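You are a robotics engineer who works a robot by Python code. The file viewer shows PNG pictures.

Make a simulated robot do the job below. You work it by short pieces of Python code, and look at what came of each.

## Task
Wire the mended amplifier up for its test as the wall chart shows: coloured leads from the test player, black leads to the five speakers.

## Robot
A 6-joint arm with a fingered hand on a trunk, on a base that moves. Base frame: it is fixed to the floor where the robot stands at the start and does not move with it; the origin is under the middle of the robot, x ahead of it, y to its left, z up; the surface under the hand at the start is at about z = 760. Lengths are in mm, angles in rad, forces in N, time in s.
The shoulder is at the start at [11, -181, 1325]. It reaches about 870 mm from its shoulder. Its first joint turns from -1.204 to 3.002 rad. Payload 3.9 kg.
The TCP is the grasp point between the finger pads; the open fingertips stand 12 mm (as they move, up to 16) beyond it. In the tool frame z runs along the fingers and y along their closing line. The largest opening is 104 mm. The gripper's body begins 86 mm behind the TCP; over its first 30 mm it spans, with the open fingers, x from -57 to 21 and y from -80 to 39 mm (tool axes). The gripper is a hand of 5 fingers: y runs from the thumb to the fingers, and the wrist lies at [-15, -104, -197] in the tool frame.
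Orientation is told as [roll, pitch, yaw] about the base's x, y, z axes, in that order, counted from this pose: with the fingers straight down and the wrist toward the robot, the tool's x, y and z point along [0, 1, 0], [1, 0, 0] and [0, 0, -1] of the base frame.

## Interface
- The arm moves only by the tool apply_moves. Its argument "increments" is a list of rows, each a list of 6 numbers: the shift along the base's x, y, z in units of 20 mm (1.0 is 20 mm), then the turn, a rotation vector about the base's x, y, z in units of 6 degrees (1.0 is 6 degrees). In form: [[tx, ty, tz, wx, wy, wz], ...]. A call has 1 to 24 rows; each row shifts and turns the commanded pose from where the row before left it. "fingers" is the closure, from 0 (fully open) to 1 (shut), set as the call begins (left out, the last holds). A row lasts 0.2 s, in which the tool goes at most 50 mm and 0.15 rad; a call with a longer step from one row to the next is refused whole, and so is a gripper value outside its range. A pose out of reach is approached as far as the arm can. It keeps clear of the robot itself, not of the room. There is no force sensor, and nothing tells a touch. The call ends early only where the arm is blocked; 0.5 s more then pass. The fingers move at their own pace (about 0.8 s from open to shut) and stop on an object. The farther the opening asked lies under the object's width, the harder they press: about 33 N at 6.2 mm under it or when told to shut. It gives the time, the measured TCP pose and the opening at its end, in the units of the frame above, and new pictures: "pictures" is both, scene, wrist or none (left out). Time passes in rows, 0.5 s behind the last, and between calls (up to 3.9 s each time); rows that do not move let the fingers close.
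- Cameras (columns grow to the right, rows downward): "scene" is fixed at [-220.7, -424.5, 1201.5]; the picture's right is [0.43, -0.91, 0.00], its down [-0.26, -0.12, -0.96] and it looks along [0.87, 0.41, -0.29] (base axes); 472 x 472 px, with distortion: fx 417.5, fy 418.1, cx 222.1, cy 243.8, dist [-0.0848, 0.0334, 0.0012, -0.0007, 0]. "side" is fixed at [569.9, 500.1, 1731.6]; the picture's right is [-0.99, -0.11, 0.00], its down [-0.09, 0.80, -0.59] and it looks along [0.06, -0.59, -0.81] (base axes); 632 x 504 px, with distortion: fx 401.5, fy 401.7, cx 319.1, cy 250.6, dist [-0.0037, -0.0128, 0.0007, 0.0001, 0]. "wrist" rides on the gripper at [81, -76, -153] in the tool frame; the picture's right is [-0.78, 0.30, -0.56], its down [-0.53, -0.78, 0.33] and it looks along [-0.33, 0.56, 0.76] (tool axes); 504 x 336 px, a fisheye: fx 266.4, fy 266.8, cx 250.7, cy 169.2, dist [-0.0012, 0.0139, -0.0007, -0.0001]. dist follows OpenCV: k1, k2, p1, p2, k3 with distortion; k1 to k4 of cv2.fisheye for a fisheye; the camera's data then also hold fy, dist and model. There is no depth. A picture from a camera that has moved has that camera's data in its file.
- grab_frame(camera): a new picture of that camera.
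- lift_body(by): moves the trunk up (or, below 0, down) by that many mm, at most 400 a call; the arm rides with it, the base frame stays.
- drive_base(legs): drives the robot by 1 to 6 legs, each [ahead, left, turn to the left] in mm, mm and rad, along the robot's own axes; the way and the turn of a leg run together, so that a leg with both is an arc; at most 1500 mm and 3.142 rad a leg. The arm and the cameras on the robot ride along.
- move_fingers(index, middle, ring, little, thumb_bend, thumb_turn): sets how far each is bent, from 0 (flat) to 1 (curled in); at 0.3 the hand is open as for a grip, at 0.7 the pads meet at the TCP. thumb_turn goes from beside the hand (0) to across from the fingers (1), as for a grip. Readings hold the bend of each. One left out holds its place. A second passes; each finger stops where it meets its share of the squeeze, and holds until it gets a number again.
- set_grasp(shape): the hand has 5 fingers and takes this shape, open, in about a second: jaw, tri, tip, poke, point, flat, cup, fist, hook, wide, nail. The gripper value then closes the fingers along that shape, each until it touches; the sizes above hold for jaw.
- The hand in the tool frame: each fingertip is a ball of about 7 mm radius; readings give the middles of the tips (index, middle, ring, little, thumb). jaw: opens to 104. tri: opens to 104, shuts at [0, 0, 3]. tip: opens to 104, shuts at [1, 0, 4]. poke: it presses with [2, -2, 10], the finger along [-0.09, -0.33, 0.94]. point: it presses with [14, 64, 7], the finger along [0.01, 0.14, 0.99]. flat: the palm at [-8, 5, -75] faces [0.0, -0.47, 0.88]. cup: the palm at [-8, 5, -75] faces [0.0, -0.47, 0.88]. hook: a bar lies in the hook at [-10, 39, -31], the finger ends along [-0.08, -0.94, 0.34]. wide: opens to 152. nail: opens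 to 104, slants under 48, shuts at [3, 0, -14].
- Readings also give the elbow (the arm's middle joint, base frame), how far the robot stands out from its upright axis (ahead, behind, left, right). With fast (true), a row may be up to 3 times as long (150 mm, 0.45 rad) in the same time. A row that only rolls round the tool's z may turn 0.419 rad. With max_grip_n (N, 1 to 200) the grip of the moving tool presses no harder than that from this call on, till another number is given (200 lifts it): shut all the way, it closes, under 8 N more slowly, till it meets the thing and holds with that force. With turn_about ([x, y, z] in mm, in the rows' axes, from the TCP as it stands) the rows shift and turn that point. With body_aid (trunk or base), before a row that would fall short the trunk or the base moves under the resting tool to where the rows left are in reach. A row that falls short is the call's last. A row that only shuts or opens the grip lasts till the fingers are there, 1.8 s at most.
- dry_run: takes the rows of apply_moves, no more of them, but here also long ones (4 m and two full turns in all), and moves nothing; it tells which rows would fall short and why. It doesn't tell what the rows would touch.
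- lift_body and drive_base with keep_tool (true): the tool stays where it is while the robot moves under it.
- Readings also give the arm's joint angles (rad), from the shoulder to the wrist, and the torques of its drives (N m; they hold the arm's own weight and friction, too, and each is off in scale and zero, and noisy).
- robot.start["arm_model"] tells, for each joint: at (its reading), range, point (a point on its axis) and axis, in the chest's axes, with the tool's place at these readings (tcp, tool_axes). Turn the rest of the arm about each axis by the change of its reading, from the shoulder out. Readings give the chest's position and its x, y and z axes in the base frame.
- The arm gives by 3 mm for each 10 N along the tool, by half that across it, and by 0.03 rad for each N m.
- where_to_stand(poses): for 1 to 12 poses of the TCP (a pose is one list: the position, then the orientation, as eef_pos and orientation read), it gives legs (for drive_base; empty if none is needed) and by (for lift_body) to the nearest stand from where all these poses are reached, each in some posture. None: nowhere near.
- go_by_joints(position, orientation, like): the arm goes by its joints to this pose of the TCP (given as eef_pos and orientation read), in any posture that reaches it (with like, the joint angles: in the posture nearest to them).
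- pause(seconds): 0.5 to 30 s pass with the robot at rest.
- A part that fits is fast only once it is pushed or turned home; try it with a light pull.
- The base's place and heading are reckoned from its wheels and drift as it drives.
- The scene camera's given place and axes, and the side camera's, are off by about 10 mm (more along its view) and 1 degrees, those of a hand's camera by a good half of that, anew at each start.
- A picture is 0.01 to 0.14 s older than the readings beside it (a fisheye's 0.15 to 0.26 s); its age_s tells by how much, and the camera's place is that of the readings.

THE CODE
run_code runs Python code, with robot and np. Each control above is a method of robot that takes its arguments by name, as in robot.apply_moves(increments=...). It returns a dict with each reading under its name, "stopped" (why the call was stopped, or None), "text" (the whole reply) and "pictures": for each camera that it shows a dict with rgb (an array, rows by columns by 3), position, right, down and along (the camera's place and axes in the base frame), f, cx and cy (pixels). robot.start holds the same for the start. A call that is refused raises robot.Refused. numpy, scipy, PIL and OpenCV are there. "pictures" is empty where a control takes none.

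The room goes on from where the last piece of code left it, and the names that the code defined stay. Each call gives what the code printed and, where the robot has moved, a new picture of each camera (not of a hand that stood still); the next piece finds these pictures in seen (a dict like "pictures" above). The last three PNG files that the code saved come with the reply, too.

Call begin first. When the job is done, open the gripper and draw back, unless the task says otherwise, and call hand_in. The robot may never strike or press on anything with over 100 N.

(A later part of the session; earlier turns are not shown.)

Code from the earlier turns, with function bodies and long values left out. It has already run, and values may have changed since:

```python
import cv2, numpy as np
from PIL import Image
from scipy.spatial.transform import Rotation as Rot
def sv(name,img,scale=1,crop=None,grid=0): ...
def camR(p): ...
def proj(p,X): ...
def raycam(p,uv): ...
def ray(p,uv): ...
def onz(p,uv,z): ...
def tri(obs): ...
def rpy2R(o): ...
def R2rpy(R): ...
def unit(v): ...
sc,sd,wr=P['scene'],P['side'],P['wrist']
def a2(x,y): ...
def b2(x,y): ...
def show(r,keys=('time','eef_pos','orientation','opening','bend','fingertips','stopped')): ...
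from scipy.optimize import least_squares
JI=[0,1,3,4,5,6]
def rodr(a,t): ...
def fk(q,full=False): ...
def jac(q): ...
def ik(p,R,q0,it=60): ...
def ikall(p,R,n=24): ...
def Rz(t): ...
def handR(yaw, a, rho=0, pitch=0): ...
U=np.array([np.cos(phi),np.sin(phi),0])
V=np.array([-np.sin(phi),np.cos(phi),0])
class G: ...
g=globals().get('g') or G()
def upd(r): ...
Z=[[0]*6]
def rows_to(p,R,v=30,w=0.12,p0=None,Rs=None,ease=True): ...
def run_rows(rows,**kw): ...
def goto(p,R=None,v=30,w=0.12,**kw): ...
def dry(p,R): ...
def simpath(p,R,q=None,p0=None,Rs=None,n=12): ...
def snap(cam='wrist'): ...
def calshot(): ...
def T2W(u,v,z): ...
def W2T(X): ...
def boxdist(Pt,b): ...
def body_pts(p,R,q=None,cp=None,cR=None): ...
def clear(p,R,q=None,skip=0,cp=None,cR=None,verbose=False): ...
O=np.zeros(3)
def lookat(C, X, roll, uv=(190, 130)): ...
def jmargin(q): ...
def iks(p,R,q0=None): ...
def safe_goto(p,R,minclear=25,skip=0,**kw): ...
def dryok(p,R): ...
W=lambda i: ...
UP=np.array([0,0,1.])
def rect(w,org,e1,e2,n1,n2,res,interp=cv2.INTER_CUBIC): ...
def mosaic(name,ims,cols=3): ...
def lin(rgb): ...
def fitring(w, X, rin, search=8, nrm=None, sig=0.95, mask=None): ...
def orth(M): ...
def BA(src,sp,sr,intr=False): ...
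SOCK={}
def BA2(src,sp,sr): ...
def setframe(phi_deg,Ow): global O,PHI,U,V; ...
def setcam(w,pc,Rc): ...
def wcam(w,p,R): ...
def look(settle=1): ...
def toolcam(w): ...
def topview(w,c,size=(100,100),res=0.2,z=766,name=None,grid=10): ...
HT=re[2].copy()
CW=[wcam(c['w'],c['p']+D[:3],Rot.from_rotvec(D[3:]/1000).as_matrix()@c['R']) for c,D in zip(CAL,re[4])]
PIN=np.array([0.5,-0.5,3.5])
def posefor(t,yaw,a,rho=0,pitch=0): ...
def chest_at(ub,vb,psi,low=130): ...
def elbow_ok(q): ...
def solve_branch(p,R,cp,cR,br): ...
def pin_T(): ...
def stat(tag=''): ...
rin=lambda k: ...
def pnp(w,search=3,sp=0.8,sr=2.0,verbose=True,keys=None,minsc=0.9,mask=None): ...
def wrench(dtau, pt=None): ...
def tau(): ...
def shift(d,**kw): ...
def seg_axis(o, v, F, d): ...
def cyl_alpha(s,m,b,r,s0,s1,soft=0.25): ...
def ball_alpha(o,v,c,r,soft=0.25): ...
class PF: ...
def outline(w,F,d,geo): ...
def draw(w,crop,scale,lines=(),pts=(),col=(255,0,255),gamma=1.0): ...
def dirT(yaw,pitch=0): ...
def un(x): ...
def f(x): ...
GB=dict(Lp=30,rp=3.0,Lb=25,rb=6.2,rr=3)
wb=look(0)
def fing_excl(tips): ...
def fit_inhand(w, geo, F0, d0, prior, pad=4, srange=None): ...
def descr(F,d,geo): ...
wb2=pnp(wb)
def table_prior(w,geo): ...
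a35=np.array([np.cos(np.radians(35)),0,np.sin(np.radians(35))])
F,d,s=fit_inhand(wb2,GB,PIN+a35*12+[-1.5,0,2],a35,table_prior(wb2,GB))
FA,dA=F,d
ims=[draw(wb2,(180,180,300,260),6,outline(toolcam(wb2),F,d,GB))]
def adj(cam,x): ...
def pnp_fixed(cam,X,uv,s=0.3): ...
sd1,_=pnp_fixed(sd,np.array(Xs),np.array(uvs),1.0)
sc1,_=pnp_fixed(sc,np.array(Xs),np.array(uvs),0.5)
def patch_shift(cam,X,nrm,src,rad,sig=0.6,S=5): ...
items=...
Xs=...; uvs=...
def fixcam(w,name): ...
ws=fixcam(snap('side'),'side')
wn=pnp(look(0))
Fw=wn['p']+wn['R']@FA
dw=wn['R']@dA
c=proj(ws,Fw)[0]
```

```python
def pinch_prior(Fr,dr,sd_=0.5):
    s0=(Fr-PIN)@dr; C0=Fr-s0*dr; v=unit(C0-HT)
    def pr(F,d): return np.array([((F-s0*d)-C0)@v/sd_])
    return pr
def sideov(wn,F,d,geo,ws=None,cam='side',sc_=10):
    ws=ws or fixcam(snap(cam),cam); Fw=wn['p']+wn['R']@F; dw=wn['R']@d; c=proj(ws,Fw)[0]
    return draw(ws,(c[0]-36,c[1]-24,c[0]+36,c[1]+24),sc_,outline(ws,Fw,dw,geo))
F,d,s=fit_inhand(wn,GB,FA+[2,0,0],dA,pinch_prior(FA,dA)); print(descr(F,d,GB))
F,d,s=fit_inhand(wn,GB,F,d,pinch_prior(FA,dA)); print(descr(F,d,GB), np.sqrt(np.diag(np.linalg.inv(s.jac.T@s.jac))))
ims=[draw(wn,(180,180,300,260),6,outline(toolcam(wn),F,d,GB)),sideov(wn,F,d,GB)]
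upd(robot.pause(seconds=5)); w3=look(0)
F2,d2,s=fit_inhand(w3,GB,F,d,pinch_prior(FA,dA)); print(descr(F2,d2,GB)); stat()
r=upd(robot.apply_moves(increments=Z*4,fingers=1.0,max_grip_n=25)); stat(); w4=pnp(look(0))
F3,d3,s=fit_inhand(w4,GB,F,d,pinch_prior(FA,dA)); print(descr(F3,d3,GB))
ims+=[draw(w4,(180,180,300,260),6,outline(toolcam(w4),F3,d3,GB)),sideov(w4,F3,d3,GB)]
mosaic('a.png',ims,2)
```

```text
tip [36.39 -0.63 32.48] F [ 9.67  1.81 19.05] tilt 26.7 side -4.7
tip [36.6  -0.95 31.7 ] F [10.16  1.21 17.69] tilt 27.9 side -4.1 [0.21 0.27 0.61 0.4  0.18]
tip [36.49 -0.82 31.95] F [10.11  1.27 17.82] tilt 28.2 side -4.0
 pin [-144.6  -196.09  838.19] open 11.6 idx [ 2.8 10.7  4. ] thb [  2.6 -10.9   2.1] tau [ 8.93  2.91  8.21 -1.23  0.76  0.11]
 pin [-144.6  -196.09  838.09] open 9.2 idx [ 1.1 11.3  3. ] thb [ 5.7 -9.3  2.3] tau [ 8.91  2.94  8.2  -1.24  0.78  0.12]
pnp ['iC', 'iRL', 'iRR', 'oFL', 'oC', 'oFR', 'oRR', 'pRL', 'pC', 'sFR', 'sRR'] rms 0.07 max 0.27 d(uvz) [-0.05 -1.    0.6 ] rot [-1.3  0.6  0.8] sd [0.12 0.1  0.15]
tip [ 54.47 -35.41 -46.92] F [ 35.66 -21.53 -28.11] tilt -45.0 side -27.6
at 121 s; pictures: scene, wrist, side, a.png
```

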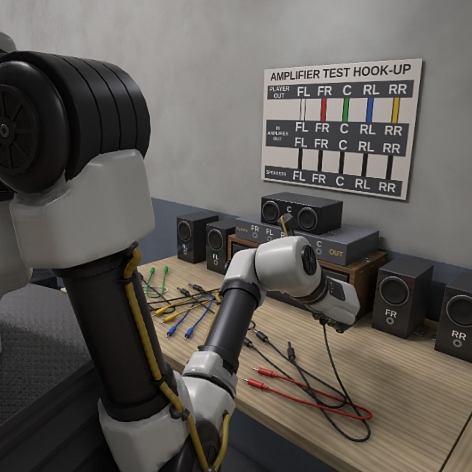

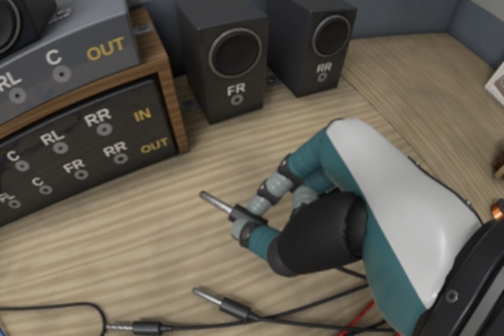

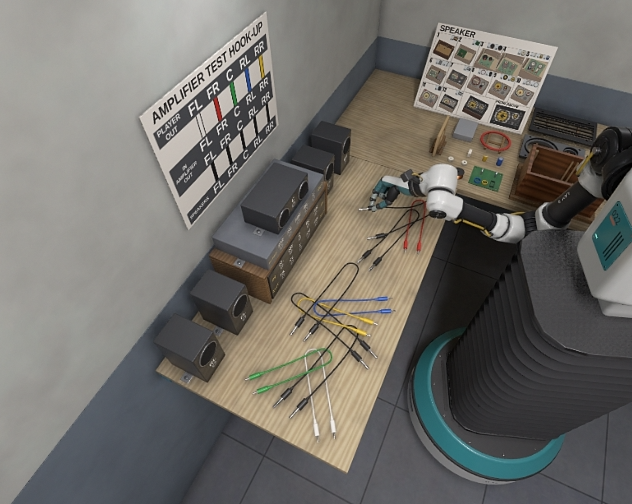

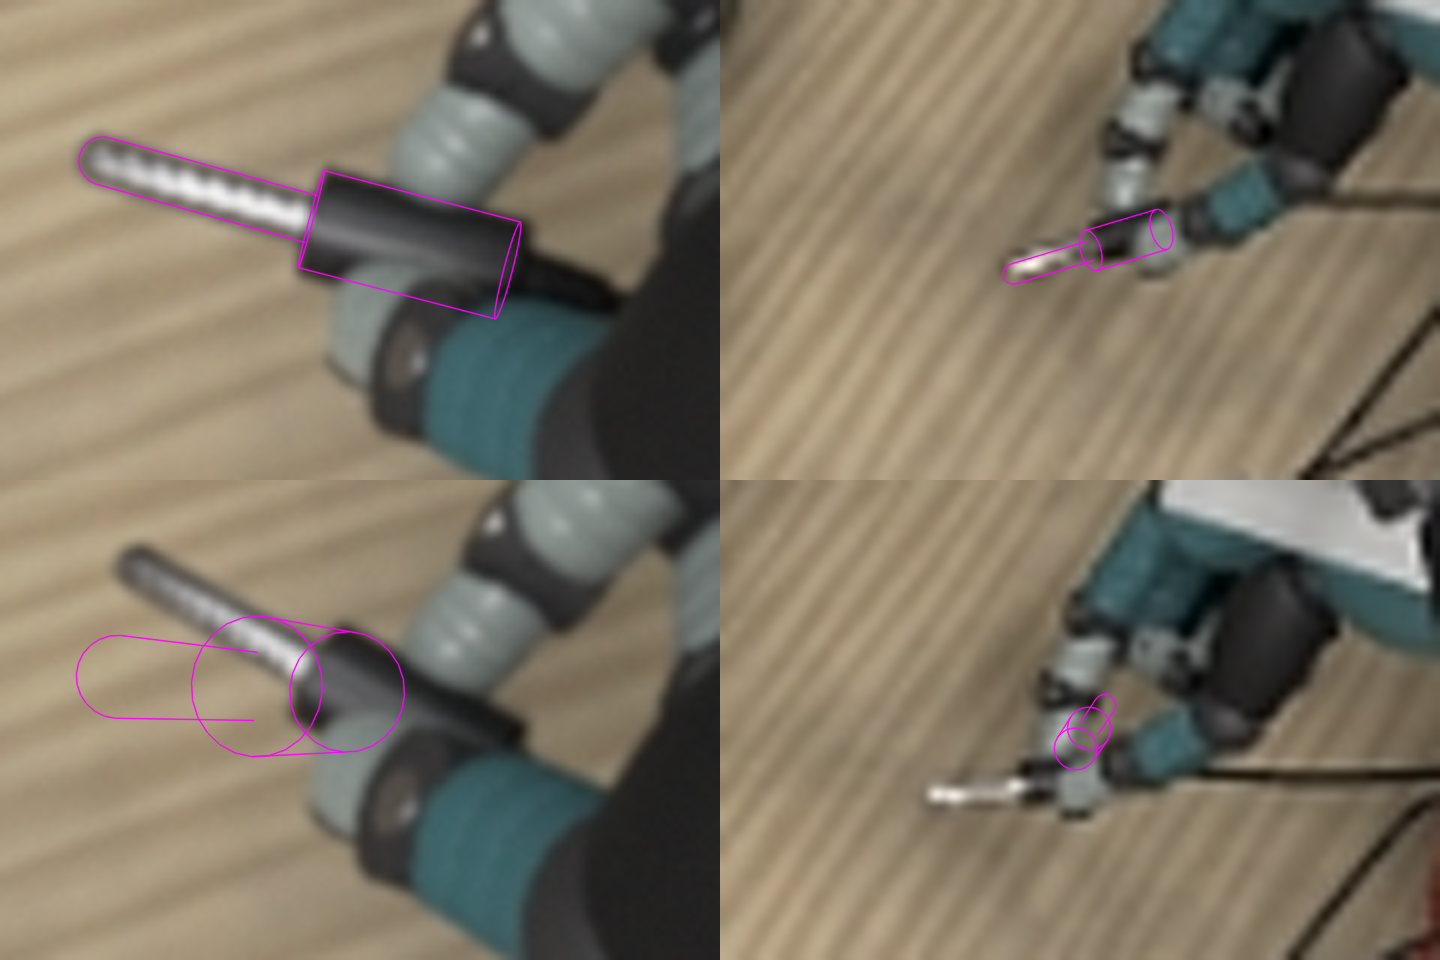

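```python
r=upd(robot.apply_moves(increments=Z*2,fingers=1.0,max_grip_n=12)); stat()
p,R=posefor((-135,-215,785),30,35); goto(p,R,v=12); stat()
p,R=posefor((-135,-215,773),30,35); goto(p,R,v=5); stat()
r=upd(robot.apply_moves(increments=Z*4,fingers=0.78)); stat()
w=pnp(look())
shift((0,0,30),n=3); shift((-15*0.87-20*0.5,-15*0.5+20*0.87,0),n=2); w5=pnp(look())
mosaic('a.png',[topview(x,(-135,-205),(140,120),0.2) for x in (w,w5)],2)
```

```text
pin [-144.6  -196.09  838.09] open 9.7 idx [ 3.3 10.5  4. ] thb [ -2.  -11.9   2.3] tau [ 8.89  2.86  8.24 -1.25  0.81  0.12]
 pin [-134.95 -214.69  784.59] open 10.5 idx [1.3 9.9 3.2] thb [  1.7 -11.1   2.3] tau [ 8.75  2.02  8.72 -1.4   0.54  0.08]
 pin [-133.7  -215.84  773.18] open 10.5 idx [1.3 9.9 3.2] thb [  1.7 -11.1   2.3] tau [ 9.51  1.87  8.66 -1.45  0.51  0.09]
 pin [-133.7  -215.84  773.28] open 25.8 idx [ 0.1 19.7  4.4] thb [ -0.7 -19.3   3.8] tau [ 9.13  1.76  8.49 -1.42  0.56  0.11]
pnp ['iRR', 'oFR', 'oRR', 'sFR', 'sRR'] rms 0.11 max 0.22 d(uvz) [-0.6  -0.23  0.55] rot [ 0.9 -0.2 -2.1] sd [0.13 0.16 0.24]
pnp ['iRR', 'oFR', 'oRR', 'sFR', 'sRR'] rms 0.09 max 0.21 d(uvz) [-0.52 -0.7   0.28] rot [-0.2  0.6 -2.6] sd [0.16 0.2  0.28]
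at 130 s; pictures: scene, wrist, side, a.png
```

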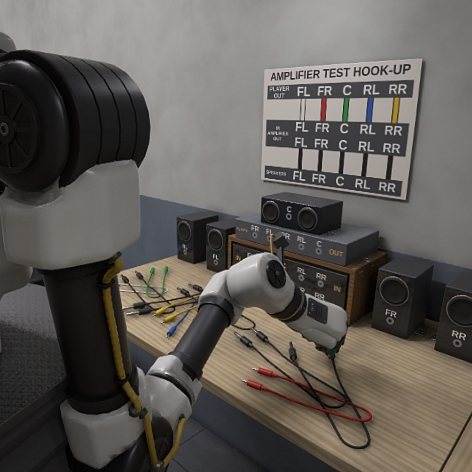

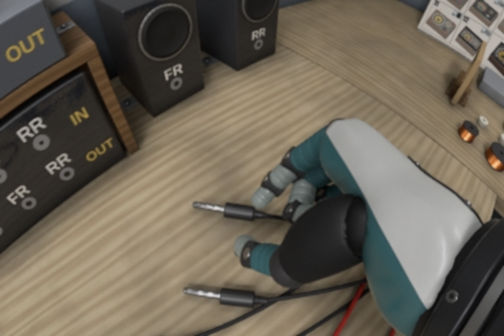

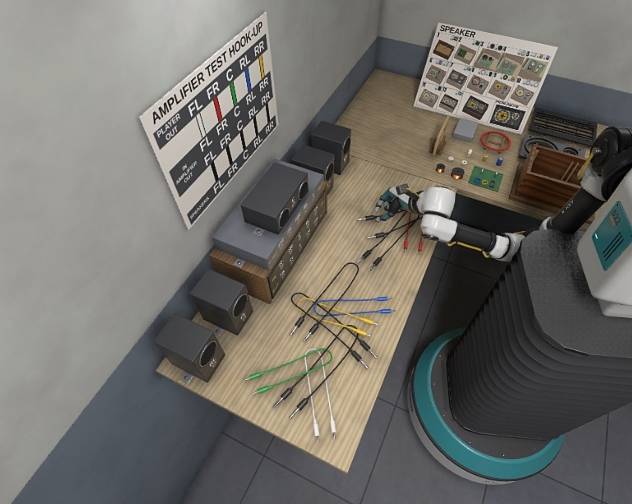

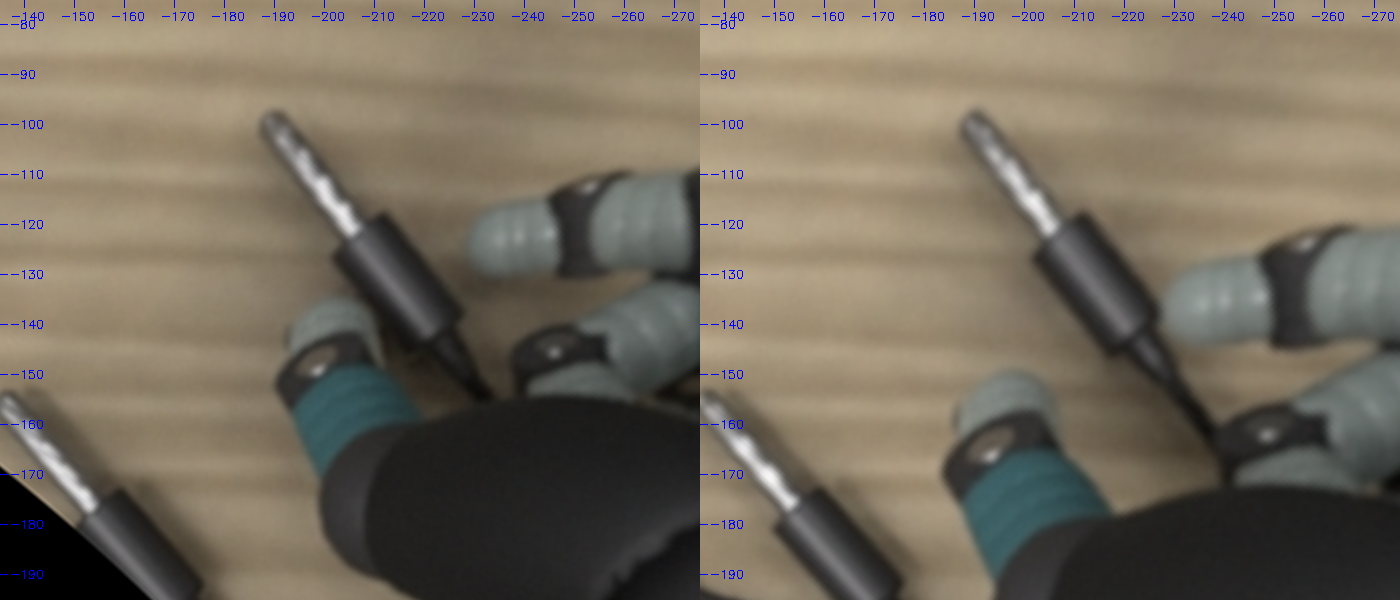

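```python
lib9 = r'''
def fing_excl(tips):
    i,t=np.array(tips[0]),np.array(tips[4])
    return [(i,9.5),(i+[1,6,-7],10),(t,10.5),(t+[0,-6,-8],11.5),(t+[0,-12,-18],12),(t+[0,-15,-35],16),(t+[0,-15,-55],22),(np.array([-9.,0,-35]),11)]
def fit_table(w,tip,yaw,geo,z=None):
    z=760+geo['rb'] if z is None else z
    ex=[(w['p']+w['R']@np.array(c,float),r) for c,r in fing_excl(w['tips'])]
    def un(x): d=dirT(yaw+x[2]*2); return T2W(tip[0],tip[1],z)-dirT(yaw)*geo['Lp']+x[0]*U+x[1]*V,d
    x=np.zeros(3); pf=PF(w,*un(x),geo,pad=6,excl=ex)
    for it in range(2):
        s=least_squares(lambda x:np.r_[pf.res(*un(x-20),geo),(x-20)/2],x+20,diff_step=5e-3,loss='soft_l1',f_scale=2); x=s.x-20; pf.setmask(*un(x),geo,4)
    F,d=un(x); return W2T(F),yaw+x[2]*2
def pin_T(): return W2T(g.p+g.R@PIN)
def stat(tag=''):
    t=np.array(g.r['fingertips']); print(tag,'pin',pin_T().round(1),'open',g.r['opening'],'idx',t[0],'thb',t[4],'tau',np.array(g.r['joint torques'])[JI])
def posefor(t,yaw,a,rho=0,pitch=0):
    R=handR(PHI+yaw,a,rho,pitch); return T2W(*t)-R@PIN,R
def touch_down(step=1.0,fmax=2.5,nmax=8,verbose=True):
    t0=tau(); 
    for k in range(nmax):
        shift((0,0,-step)); Fz=wrench(tau()-t0)
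        if verbose: print('  z %.1f F'%pin_T()[2],Fz.round(1))
        if Fz[2]>fmax: break
    return Fz
'''
open('lib9.py','w').write(lib9); exec(lib9)
FT,yw=fit_table(w5,(-97.5,-189),37,GB); print(FT,yw)
c=FT-12.5*np.array([np.cos(np.radians(yw)),np.sin(np.radians(yw)),0])
upd(robot.apply_moves(increments=Z*2,fingers=0.78))
goto(*posefor((c[0],c[1],790),yw,40),v=10); stat()
goto(*posefor((c[0],c[1],774),yw,40),v=6); stat()
w=pnp(look()); e=W2T(w['p']+w['R']@PIN); print(e)
shift((c[0]-e[0],c[1]-e[1],771-e[2])); stat()
touch_down()
w=pnp(look()); print(W2T(w['p']+w['R']@PIN)); stat()
Image.fromarray(draw(w,(180,160,320,280),5)).save('a.png')
```

```text
[-122.27 -206.82  766.2 ] 38.0341634259832
 pin [-133.3 -215.1  790.3] open 25.8 idx [ 0.1 19.7  4.4] thb [ -0.7 -19.3   3.8] tau [ 8.79  2.26  8.29 -1.46  0.71  0.1 ]
 pin [-131.9 -214.5  773.6] open 25.8 idx [ 0.1 19.7  4.4] thb [ -0.7 -19.3   3.8] tau [ 7.77  2.45  8.29 -1.42  0.74  0.15]
pnp ['iRR', 'oFR', 'oRR', 'sFR', 'sRR'] rms 0.08 max 0.17 d(uvz) [ 0.4  -0.83  0.73] rot [ 0.4  1.2 -3.3] sd [0.12 0.18 0.26]
[-131.58 -215.34  774.04]
 pin [-131.5 -214.7  770.5] open 25.8 idx [ 0.1 19.7  4.4] thb [ -0.7 -19.3   3.8] tau [ 7.96  2.28  8.42 -1.43  0.73  0.15]
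  z 769.8 F [-0.3  0.   0.6]
  z 768.4 F [0.  0.2 2.2]
  z 770.0 F [ 0.7 -0.4  3.4]
pnp ['iRR', 'oFR', 'oRR', 'sFR', 'sRR'] rms 0.1 max 0.25 d(uvz) [ 1.82 -0.85  0.4 ] rot [ 0.2  0.7 -3.1] sd [0.13 0.18 0.24]
[-131.74 -215.4   770.22]
 pin [-133.6 -214.5  769.8] open 24.4 idx [ 0.1 20.9  4.7] thb [  0.1 -21.2   1.9] tau [ 6.67  2.11  7.21 -0.91  0.15 -0.05]
at 138 s; pictures: scene, wrist, side, a.png
```

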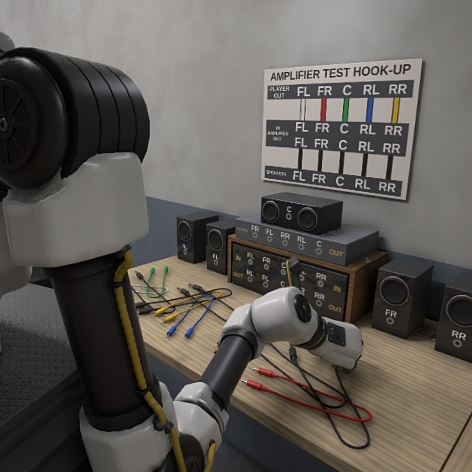

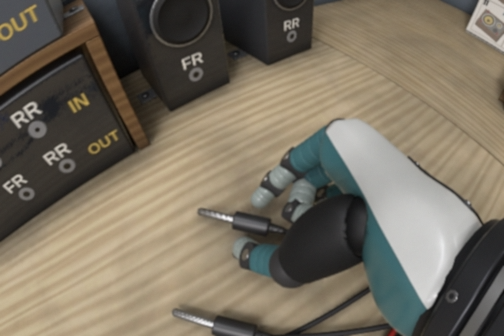

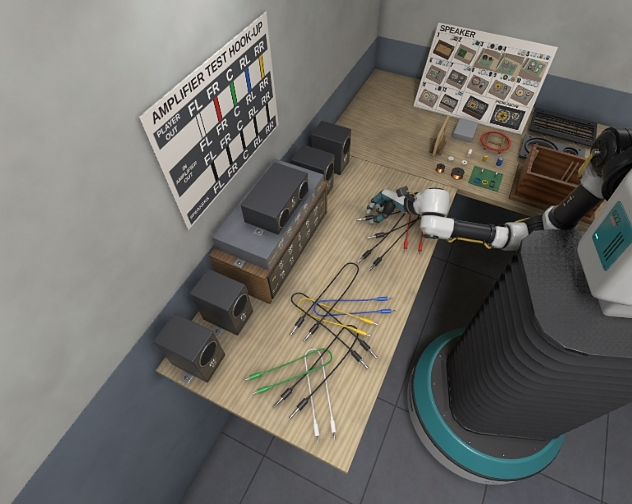

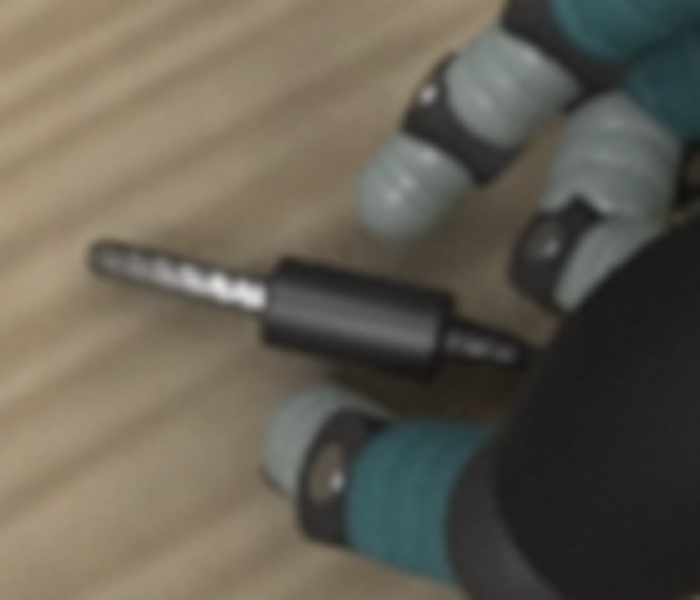

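```python
def fit_multi(views,F0,yaw,geo,free_geo=False):
    d0=dirT(yaw); pfs=[PF(v_,F0,d0,geo,pad=4,excl=([(v_['p']+v_['R']@np.array(c,float),r) for c,r in fing_excl(v_['tips'])] if 'tips' in v_ else None)) for v_ in views]
    def un(x): 
        ge=dict(geo,Lp=geo['Lp']+x[5],Lb=geo['Lb']+x[6],rb=geo['rb']+x[7],rp=geo['rp']+x[8]) if free_geo else geo
        return F0+x[:3],dirT(yaw+x[3],x[4]),ge
    def f(x):
        F,d,ge=un(x-10); return np.concatenate([pf.res(F,d,ge) for pf in pfs])
    s=least_squares(f,np.zeros(9 if free_geo else 5)+10,diff_step=5e-3,loss='soft_l1',f_scale=2); x=s.x-10
    F,d,ge=un(x); print(W2T(F),'yaw',yaw+x[3],'pitch',x[4],{k:round(float(v),2) for k,v in ge.items()},'sd',np.sqrt(np.diag(np.linalg.inv(s.jac.T@s.jac))).round(2)); return F,d,ge
F0=T2W(-172.5,-66,767)
vs=[i for i,c in enumerate(CW) if all(8<x<lim-8 for q in proj(c,[F0+dirT(75)*30,F0-dirT(75)*25]) for x,lim in zip(q,(504,336)))]
print([(i,W2T(CW[i]['position']).round().tolist(),proj(CW[i],F0)[0].round().tolist()) for i in vs])
mosaic('a.png',[topview(CW[i],(-172,-66),(80,60),0.25,z=768) for i in vs],4)
im=rect(CW[18],T2W(0,0,790),-V,-UP,1500,400,0.25).copy(); 
for z in (758,760,762,764): cv2.line(im,(0,int((790-z)/.25+199.5)),(40,int((790-z)/.25+199.5)),(255,0,255),1); cv2.line(im,(700,int((790-z)/.25+199.5)),(740,int((790-z)/.25+199.5)),(255,0,255),1)
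Image.fromarray(im).save('b.png')
```

```text
[(0, [-271.0, -263.0, 1215.0], [63.0, 137.0]), (1, [-207.0, -192.0, 1171.0], [299.0, 215.0]), (2, [-219.0, -68.0, 1061.0], [203.0, 309.0]), (3, [-231.0, -70.0, 1049.0], [113.0, 296.0]), (6, [-220.0, -119.0, 1001.0], [66.0, 298.0]), (7, [-240.0, -120.0, 1128.0], [95.0, 265.0]), (8, [-240.0, -120.0, 1129.0], [95.0, 265.0]), (9, [-240.0, -220.0, 999.0], [27.0, 146.0]), (10, [-241.0, -218.0, 1000.0], [56.0, 229.0]), (11, [-242.0, -220.0, 1000.0], [124.0, 281.0]), (12, [-240.0, -221.0, 1001.0], [204.0, 292.0]), (13, [-240.0, -220.0, 1000.0], [279.0, 266.0]), (14, [-238.0, -220.0, 1000.0], [333.0, 204.0]), (15, [-237.0, -221.0, 1000.0], [351.0, 129.0]), (16, [-238.0, -172.0, 968.0], [285.0, 292.0]), (19, [-250.0, -128.0, 950.0], [38.0, 274.0])]
at 138 s; pictures: a.png, b.png
```

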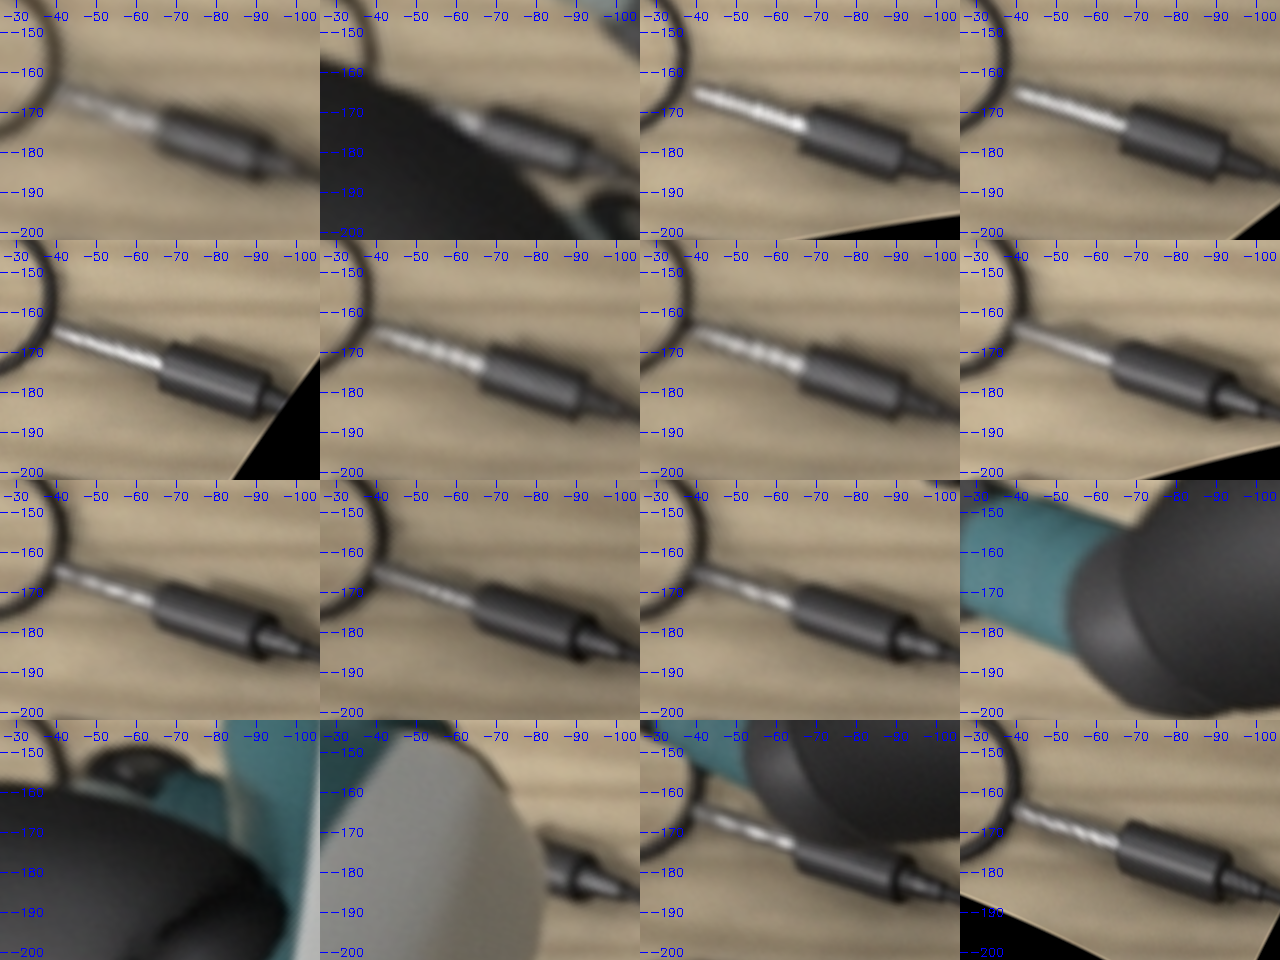

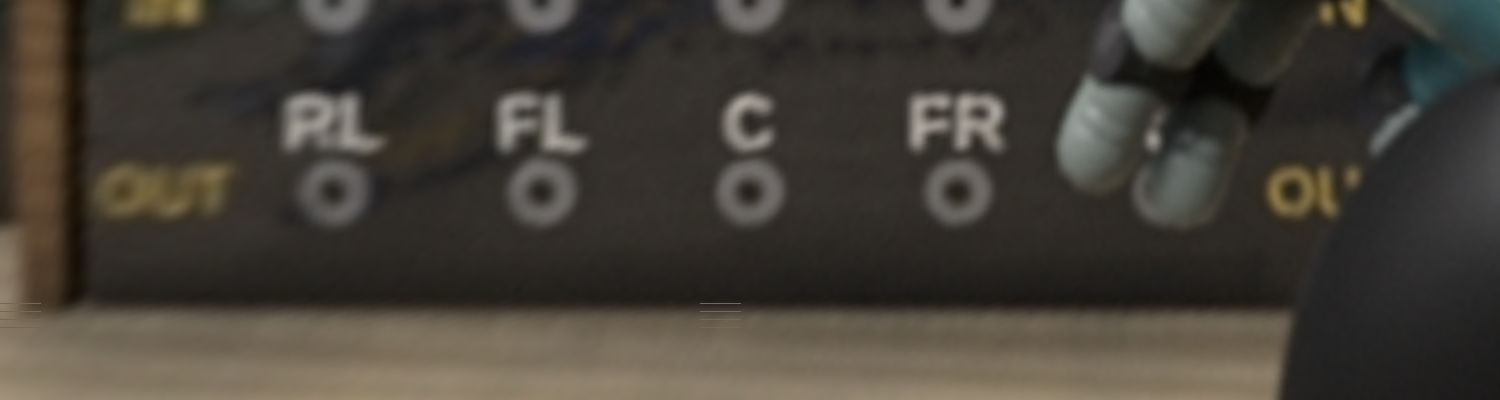

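```python
_=fit_multi([CW[i] for i in (2,3,6,9,10,11,12,19)],T2W(-172.5,-66.5,767),74,GB,True)
_=fit_multi([CW[i] for i in (2,3,6,9,10,11,12,19)],T2W(-172.5,-66.5,767),74,GB,False)
_=fit_multi([w5,w],T2W(-122.3,-206.8,767),38,GB,False)
```

```text
[-172.98  -67.49  766.11] yaw 71.75193837966805 pitch -2.2819835827328294 {'Lp': 35.68, 'rp': 3.12, 'Lb': 24.39, 'rb': 6.41, 'rr': 3.0} sd [0.02 0.02 0.05 0.04 0.19 0.11 0.07 0.01 0.01]
[-172.93  -66.82  766.91] yaw 73.28403836210501 pitch 7.4636871206112865 {'Lp': 30.0, 'rp': 3.0, 'Lb': 25.0, 'rb': 6.2, 'rr': 3.0} sd [0.02 0.02 0.05 0.04 0.16]
[-122.57 -206.67  767.29] yaw 37.56857346438869 pitch -1.7496845982090896 {'Lp': 30.0, 'rp': 3.0, 'Lb': 25.0, 'rb': 6.2, 'rr': 3.0} sd [0.08 0.07 0.21 0.11 0.23]
at 138 s; pictures: none, as the robot has not moved
```

```python
def hp(im): 
    a=im.astype(np.float32).mean(2); return cv2.GaussianBlur(a,(0,0),2)-cv2.GaussianBlur(a,(0,0),14)
for i,j,c in ((1,19,(-60,-40)),(1,18,(-60,-20)),(7,19,(-60,-40)),(2,17,(-60,20)),(1,9,(-60,-110)),(8,10,(-60,-70))):
    sc_=[]
    zs=np.arange(756,767,0.5)
    for z in zs:
        A=hp(rect(CW[i],T2W(c[0],c[1],z),-V,-U,120,160,0.5))[20:-20,20:-20];B=hp(rect(CW[j],T2W(c[0],c[1],z),-V,-U,120,160,0.5))[20:-20,20:-20]
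        sc_.append(np.corrcoef(A.ravel(),B.ravel())[0,1])
    print(i,j,zs[np.argmax(sc_)],round(max(sc_),3))
```

```text
1 19 760.5 0.979
1 18 760.5 0.791
7 19 760.0 0.984
2 17 760.0 0.992
1 9 763.0 0.37
8 10 761.0 0.99
at 138 s; pictures: none, as the robot has not moved
```

```python
ZT=760.4
def table_prior(w,geo):
    def pr(F,d): return np.array([((w['p']+w['R']@F)[2]-O[2]-ZT-geo['rb'])/0.1,(w['R']@d)[2]/0.005])
    return pr
def adir(a): return np.array([np.cos(np.radians(a)),0,np.sin(np.radians(a))])
r=upd(robot.apply_moves(increments=Z*3,fingers=0.85,max_grip_n=10)); stat()
shift((0,0,-1)); stat()
r=upd(robot.apply_moves(increments=Z*4,fingers=1.0,max_grip_n=10)); stat()
wb=pnp(look(0)); print(W2T(wb['p']+wb['R']@PIN))
FA,dA,s=fit_inhand(wb,GB,PIN+adir(40)*12+[-2,0,2.5],adir(40),table_prior(wb,GB)); print(descr(FA,dA,GB))
def offs(F,d,tips):
    M=(tips[0]+tips[4])/2; x=F-M; s0=x@d; n=unit(np.cross(d,[0,1,0])); return 'grip at %.1f, axis below %.1f'%(s0,x@n)
print(offs(FA,dA,wb['tips']))
ims=[draw(wb,(180,180,300,260),6,outline(toolcam(wb),FA,dA,GB))]
F,d=FA,dA
for dz in (10,20,30):
    shift((0,0,dz),n=3); w=look(); stat()
    F,d,s=fit_inhand(w,GB,F,d,pinch_prior(FA,dA,0.3)); print(descr(F,d,GB),offs(F,d,w['tips']))
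    ims.append(draw(w,(180,180,300,260),6,outline(toolcam(w),FA,dA,GB)))
mosaic('a.png',ims,2)
```

```text
pin [-132.4 -214.5  768.3] open 15.4 idx [ 0.4 11.7  3.1] thb [  0.9 -13.5   2.3] tau [ 6.97  2.78  7.44 -1.08  0.41  0.05]
 pin [-132.3 -214.5  768.5] open 12.9 idx [ 1.3 11.8  3.9] thb [  0.9 -13.5   2.3] tau [ 6.66  1.84  7.19 -0.76  0.23 -0.03]
 pin [-132.4 -214.5  768.3] open 11.8 idx [ 0.8 11.1  3.5] thb [  0.9 -12.3   2.7] tau [ 6.54  2.6   7.   -0.91  0.23  0.02]
pnp ['iRR', 'oFR', 'oRR', 'sFR', 'sRR'] rms 0.09 max 0.21 d(uvz) [-0.16 -0.74  0.68] rot [-1.2  1.4 -3. ] sd [0.13 0.18 0.26]
[-132.54 -215.29  768.99]
tip [31.91 -1.38 33.81] F [ 9.29 -0.97 14.12] tilt 41.0 side -0.8
grip at 13.6, axis below 2.8
 pin [-131.8 -214.6  776.2] open 12.6 idx [ 0.8 11.1  3.5] thb [  0.9 -12.3   3.2] tau [ 8.27  3.09  8.59 -1.38  0.71  0.12]
tip [31.22 -1.76 34.56] F [ 8.78 -1.32 14.65] tilt 41.6 side -0.8 grip at 13.4, axis below 3.2
 pin [-132.3 -214.6  797.1] open 9.5 idx [ 1.  11.2  4.4] thb [  0.9 -12.1   3. ] tau [ 8.22  2.6   8.54 -1.37  0.71  0.11]
tip [31.5  -0.53 34.34] F [ 9.08 -0.84 14.41] tilt 41.6 side 0.6 grip at 13.2, axis below 2.6
 pin [-131.3 -216.7  827.1] open 9.4 idx [ 1.  11.2  4.4] thb [  0.9 -12.1   3. ] tau [ 8.39  2.5   8.4  -1.35  0.75  0.12]
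tip [32.33 -0.69 33.5 ] F [ 9.25 -0.77 14.34] tilt 39.7 side 0.1 grip at 13.2, axis below 2.9
at 146 s; pictures: scene, wrist, side, a.png
```

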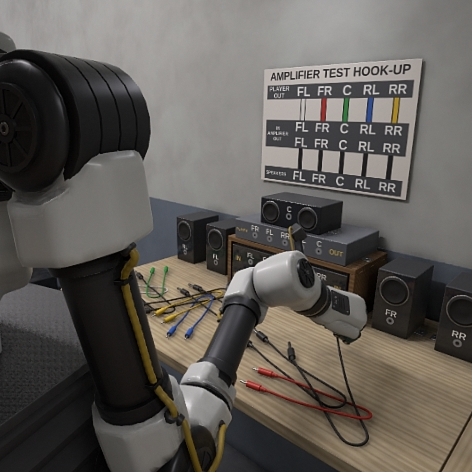

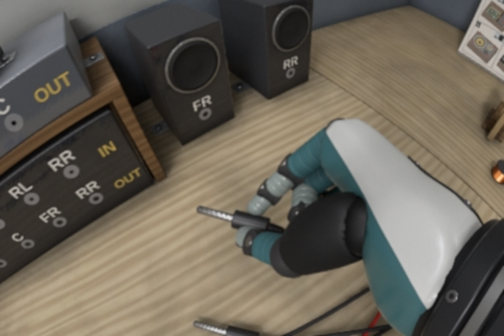

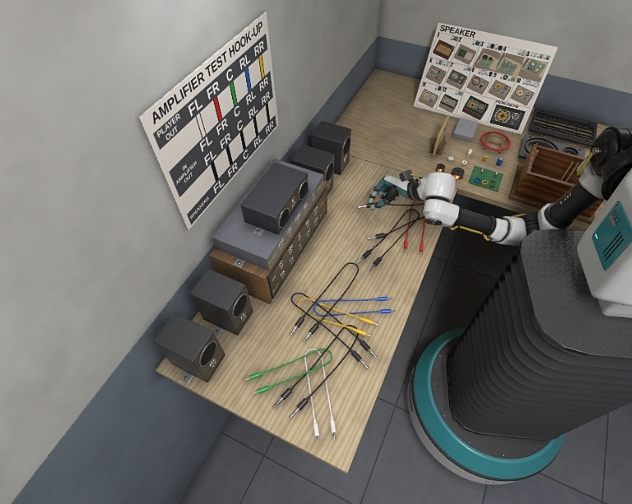

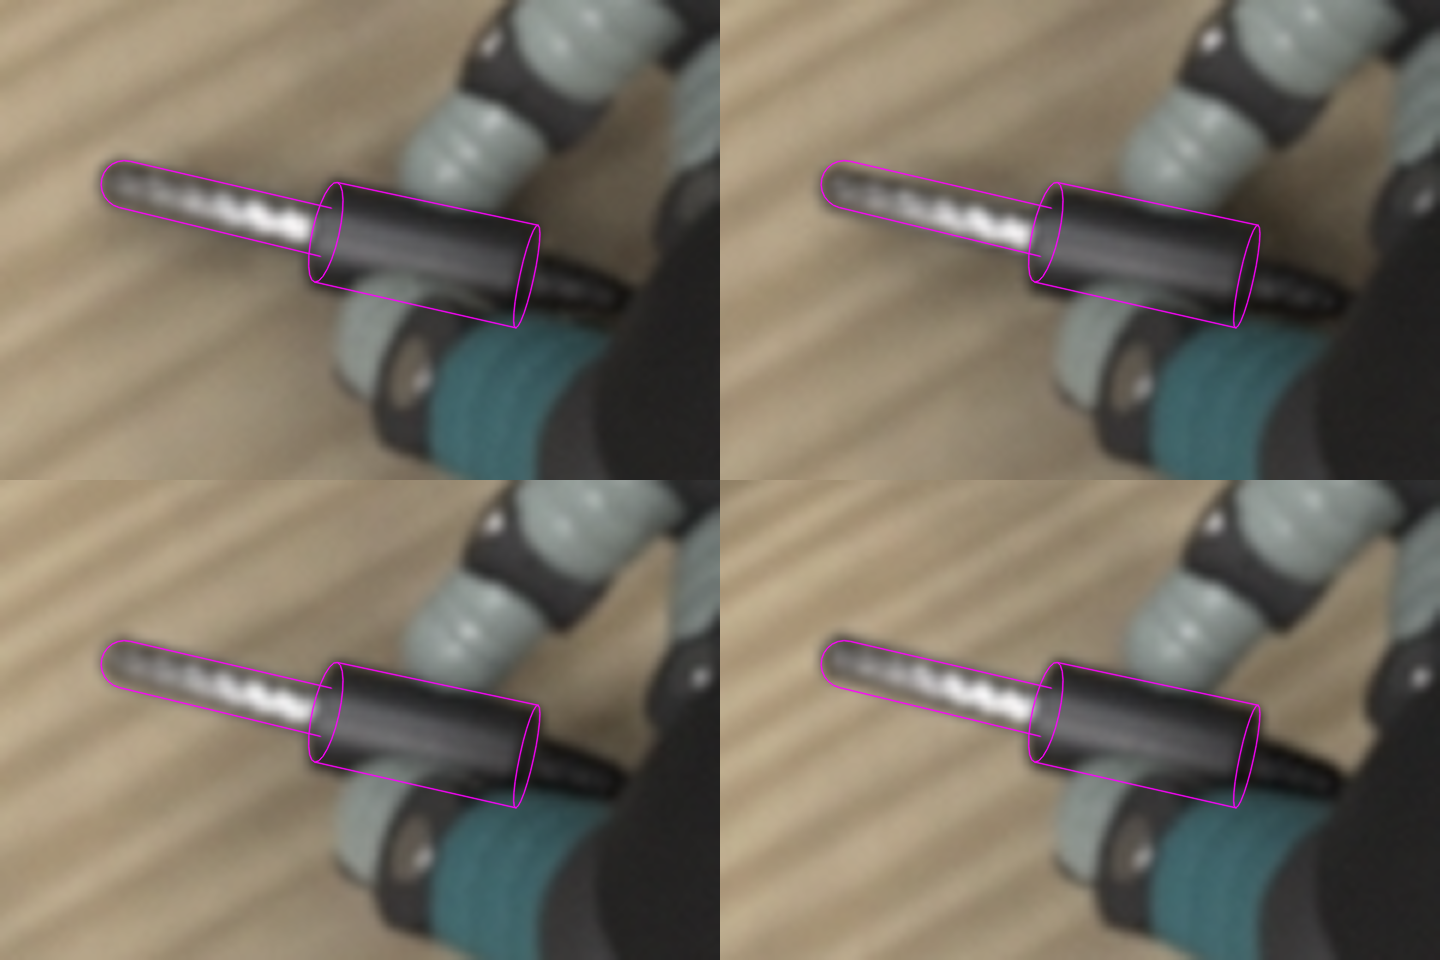

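```python
def rot_between(a,b):
    a=unit(a);b=unit(b);c=np.cross(a,b);s=np.linalg.norm(c)
    return np.eye(3) if s<1e-9 else rodr(c/s,np.arctan2(s,a@b))
def pose_plug(tipT,F,d,geo,rho,yaw=0,pitch=0):
    a=np.degrees(np.arctan2(d[2],d[0])); R=handR(PHI+yaw,a,rho,pitch); R=rot_between(R@d,dirT(yaw,pitch))@R
    return T2W(*tipT)-R@(F+d*geo['Lp']),R
def drypath(poses):
    rows=[];p0=g.p;Rs=g.R;n=max(1,24//len(poses))
    for p,R in poses:
        rows+=[[float(x) for x in np.r_[(p-p0)/20,Rot.from_matrix(R@Rs.T).as_rotvec()/np.radians(6)]/n]]*n; p0,Rs=p,R
    return robot.dry_run(increments=rows)['text'].split('\n')[0]
S=SOCK['sRR']
for rho in (0,15,30):
    ps=[pose_plug(S+[-60,0,30],F,d,GB,rho),pose_plug(S+[-30,0,0],F,d,GB,rho),pose_plug(S+[30,0,0],F,d,GB,rho)]
    q,ok=iks(*ps[-1]); print(rho,ok,q[JI],fk(q,True)[2][2].round(),clear(*ps[-1],q,skip=2),drypath(ps))
```

```text
0 True [ 0.56  0.36  1.01 -0.52 -1.12  2.18] [ 230. -295. -243.] (10.0, 'RR', 2) every row is in reach
15 True [ 0.54  0.45  1.11 -0.17 -1.15  2.15] [ 220. -320. -238.] (10.0, 'RR', 2) every row is in reach
30 True [ 0.53  0.55  1.15  0.18 -1.16  2.14] [ 208. -349. -227.] (10.0, 'RR', 2) every row is in reach
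at 146 s; pictures: scene, wrist, side
```

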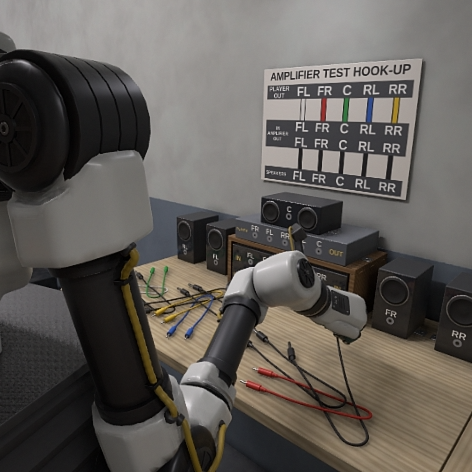

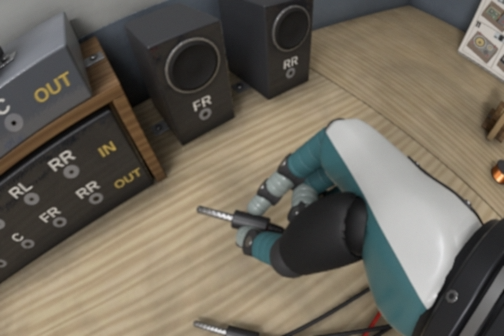

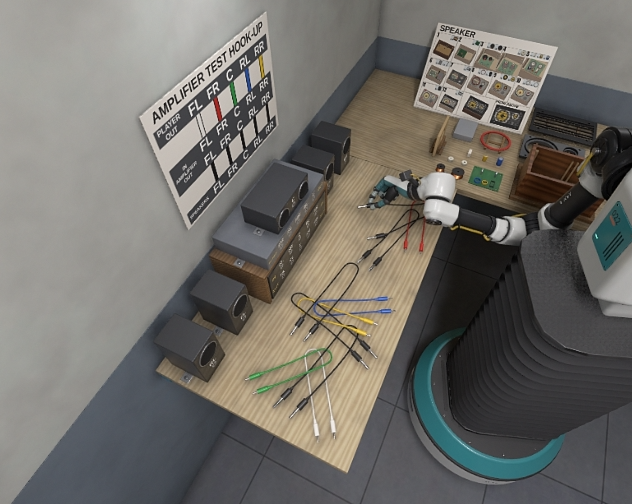

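```python
for k in ('sFR','sRR','sFL','sRL'): SOCK[k][0]=29.8
SOCK['sC'][0]=9.8
S=SOCK['sRR']; rho=15
goto(*pose_plug(S+[-70,0,30],F,d,GB,rho),v=15,w=0.08); goto(*pose_plug(S+[-30,0,0],F,d,GB,rho),v=10)
w=pnp(look()); stat()
F,d,s=fit_inhand(w,GB,F,d,pinch_prior(FA,dA,0.3)); print(descr(F,d,GB),offs(F,d,w['tips']))
def tipT(w,F,d,geo): return W2T(w['p']+w['R']@(F+d*geo['Lp']))
print('tip rel',tipT(w,F,d,GB)-S)
def ringline(w,S,r=8): 
    t=np.linspace(0,2*np.pi,25)[:,None]; return proj(w,T2W(*S)+r*(np.cos(t)*V+np.sin(t)*UP))
mosaic('a.png',[draw(w,(130,160,300,260),6,outline(toolcam(w),F,d,GB)+[ringline(w,S),ringline(w,S,3.5)]),draw(w,(130,160,300,260),6,gamma=0.7)],1)
Image.fromarray(np.hstack([sideov(w,F,d,GB),sideov(w,F,d,GB,cam='scene')])).save('b.png')
```

```text
pnp ['sRR'] rms 0.01 max 0.01 d(uvz) [-0.4  -2.33 -0.05] rot [-0.1  0.1 -0.7] sd [0.45 0.2  0.75]
 pin [ -45.2 -395.4  797.3] open 9.1 idx [ 1.  11.2  4.4] thb [  0.8 -12.9   2.9] tau [11.33  8.74  7.72 -1.5   0.36  0.12]
tip [33.08 -0.21 32.94] F [ 9.72 -1.1  14.14] tilt 38.8 side 1.7 grip at 13.4, axis below 2.6
tip rel [-31.57  -1.34   3.45]
at 152 s; pictures: scene, wrist, side, a.png, b.png
```

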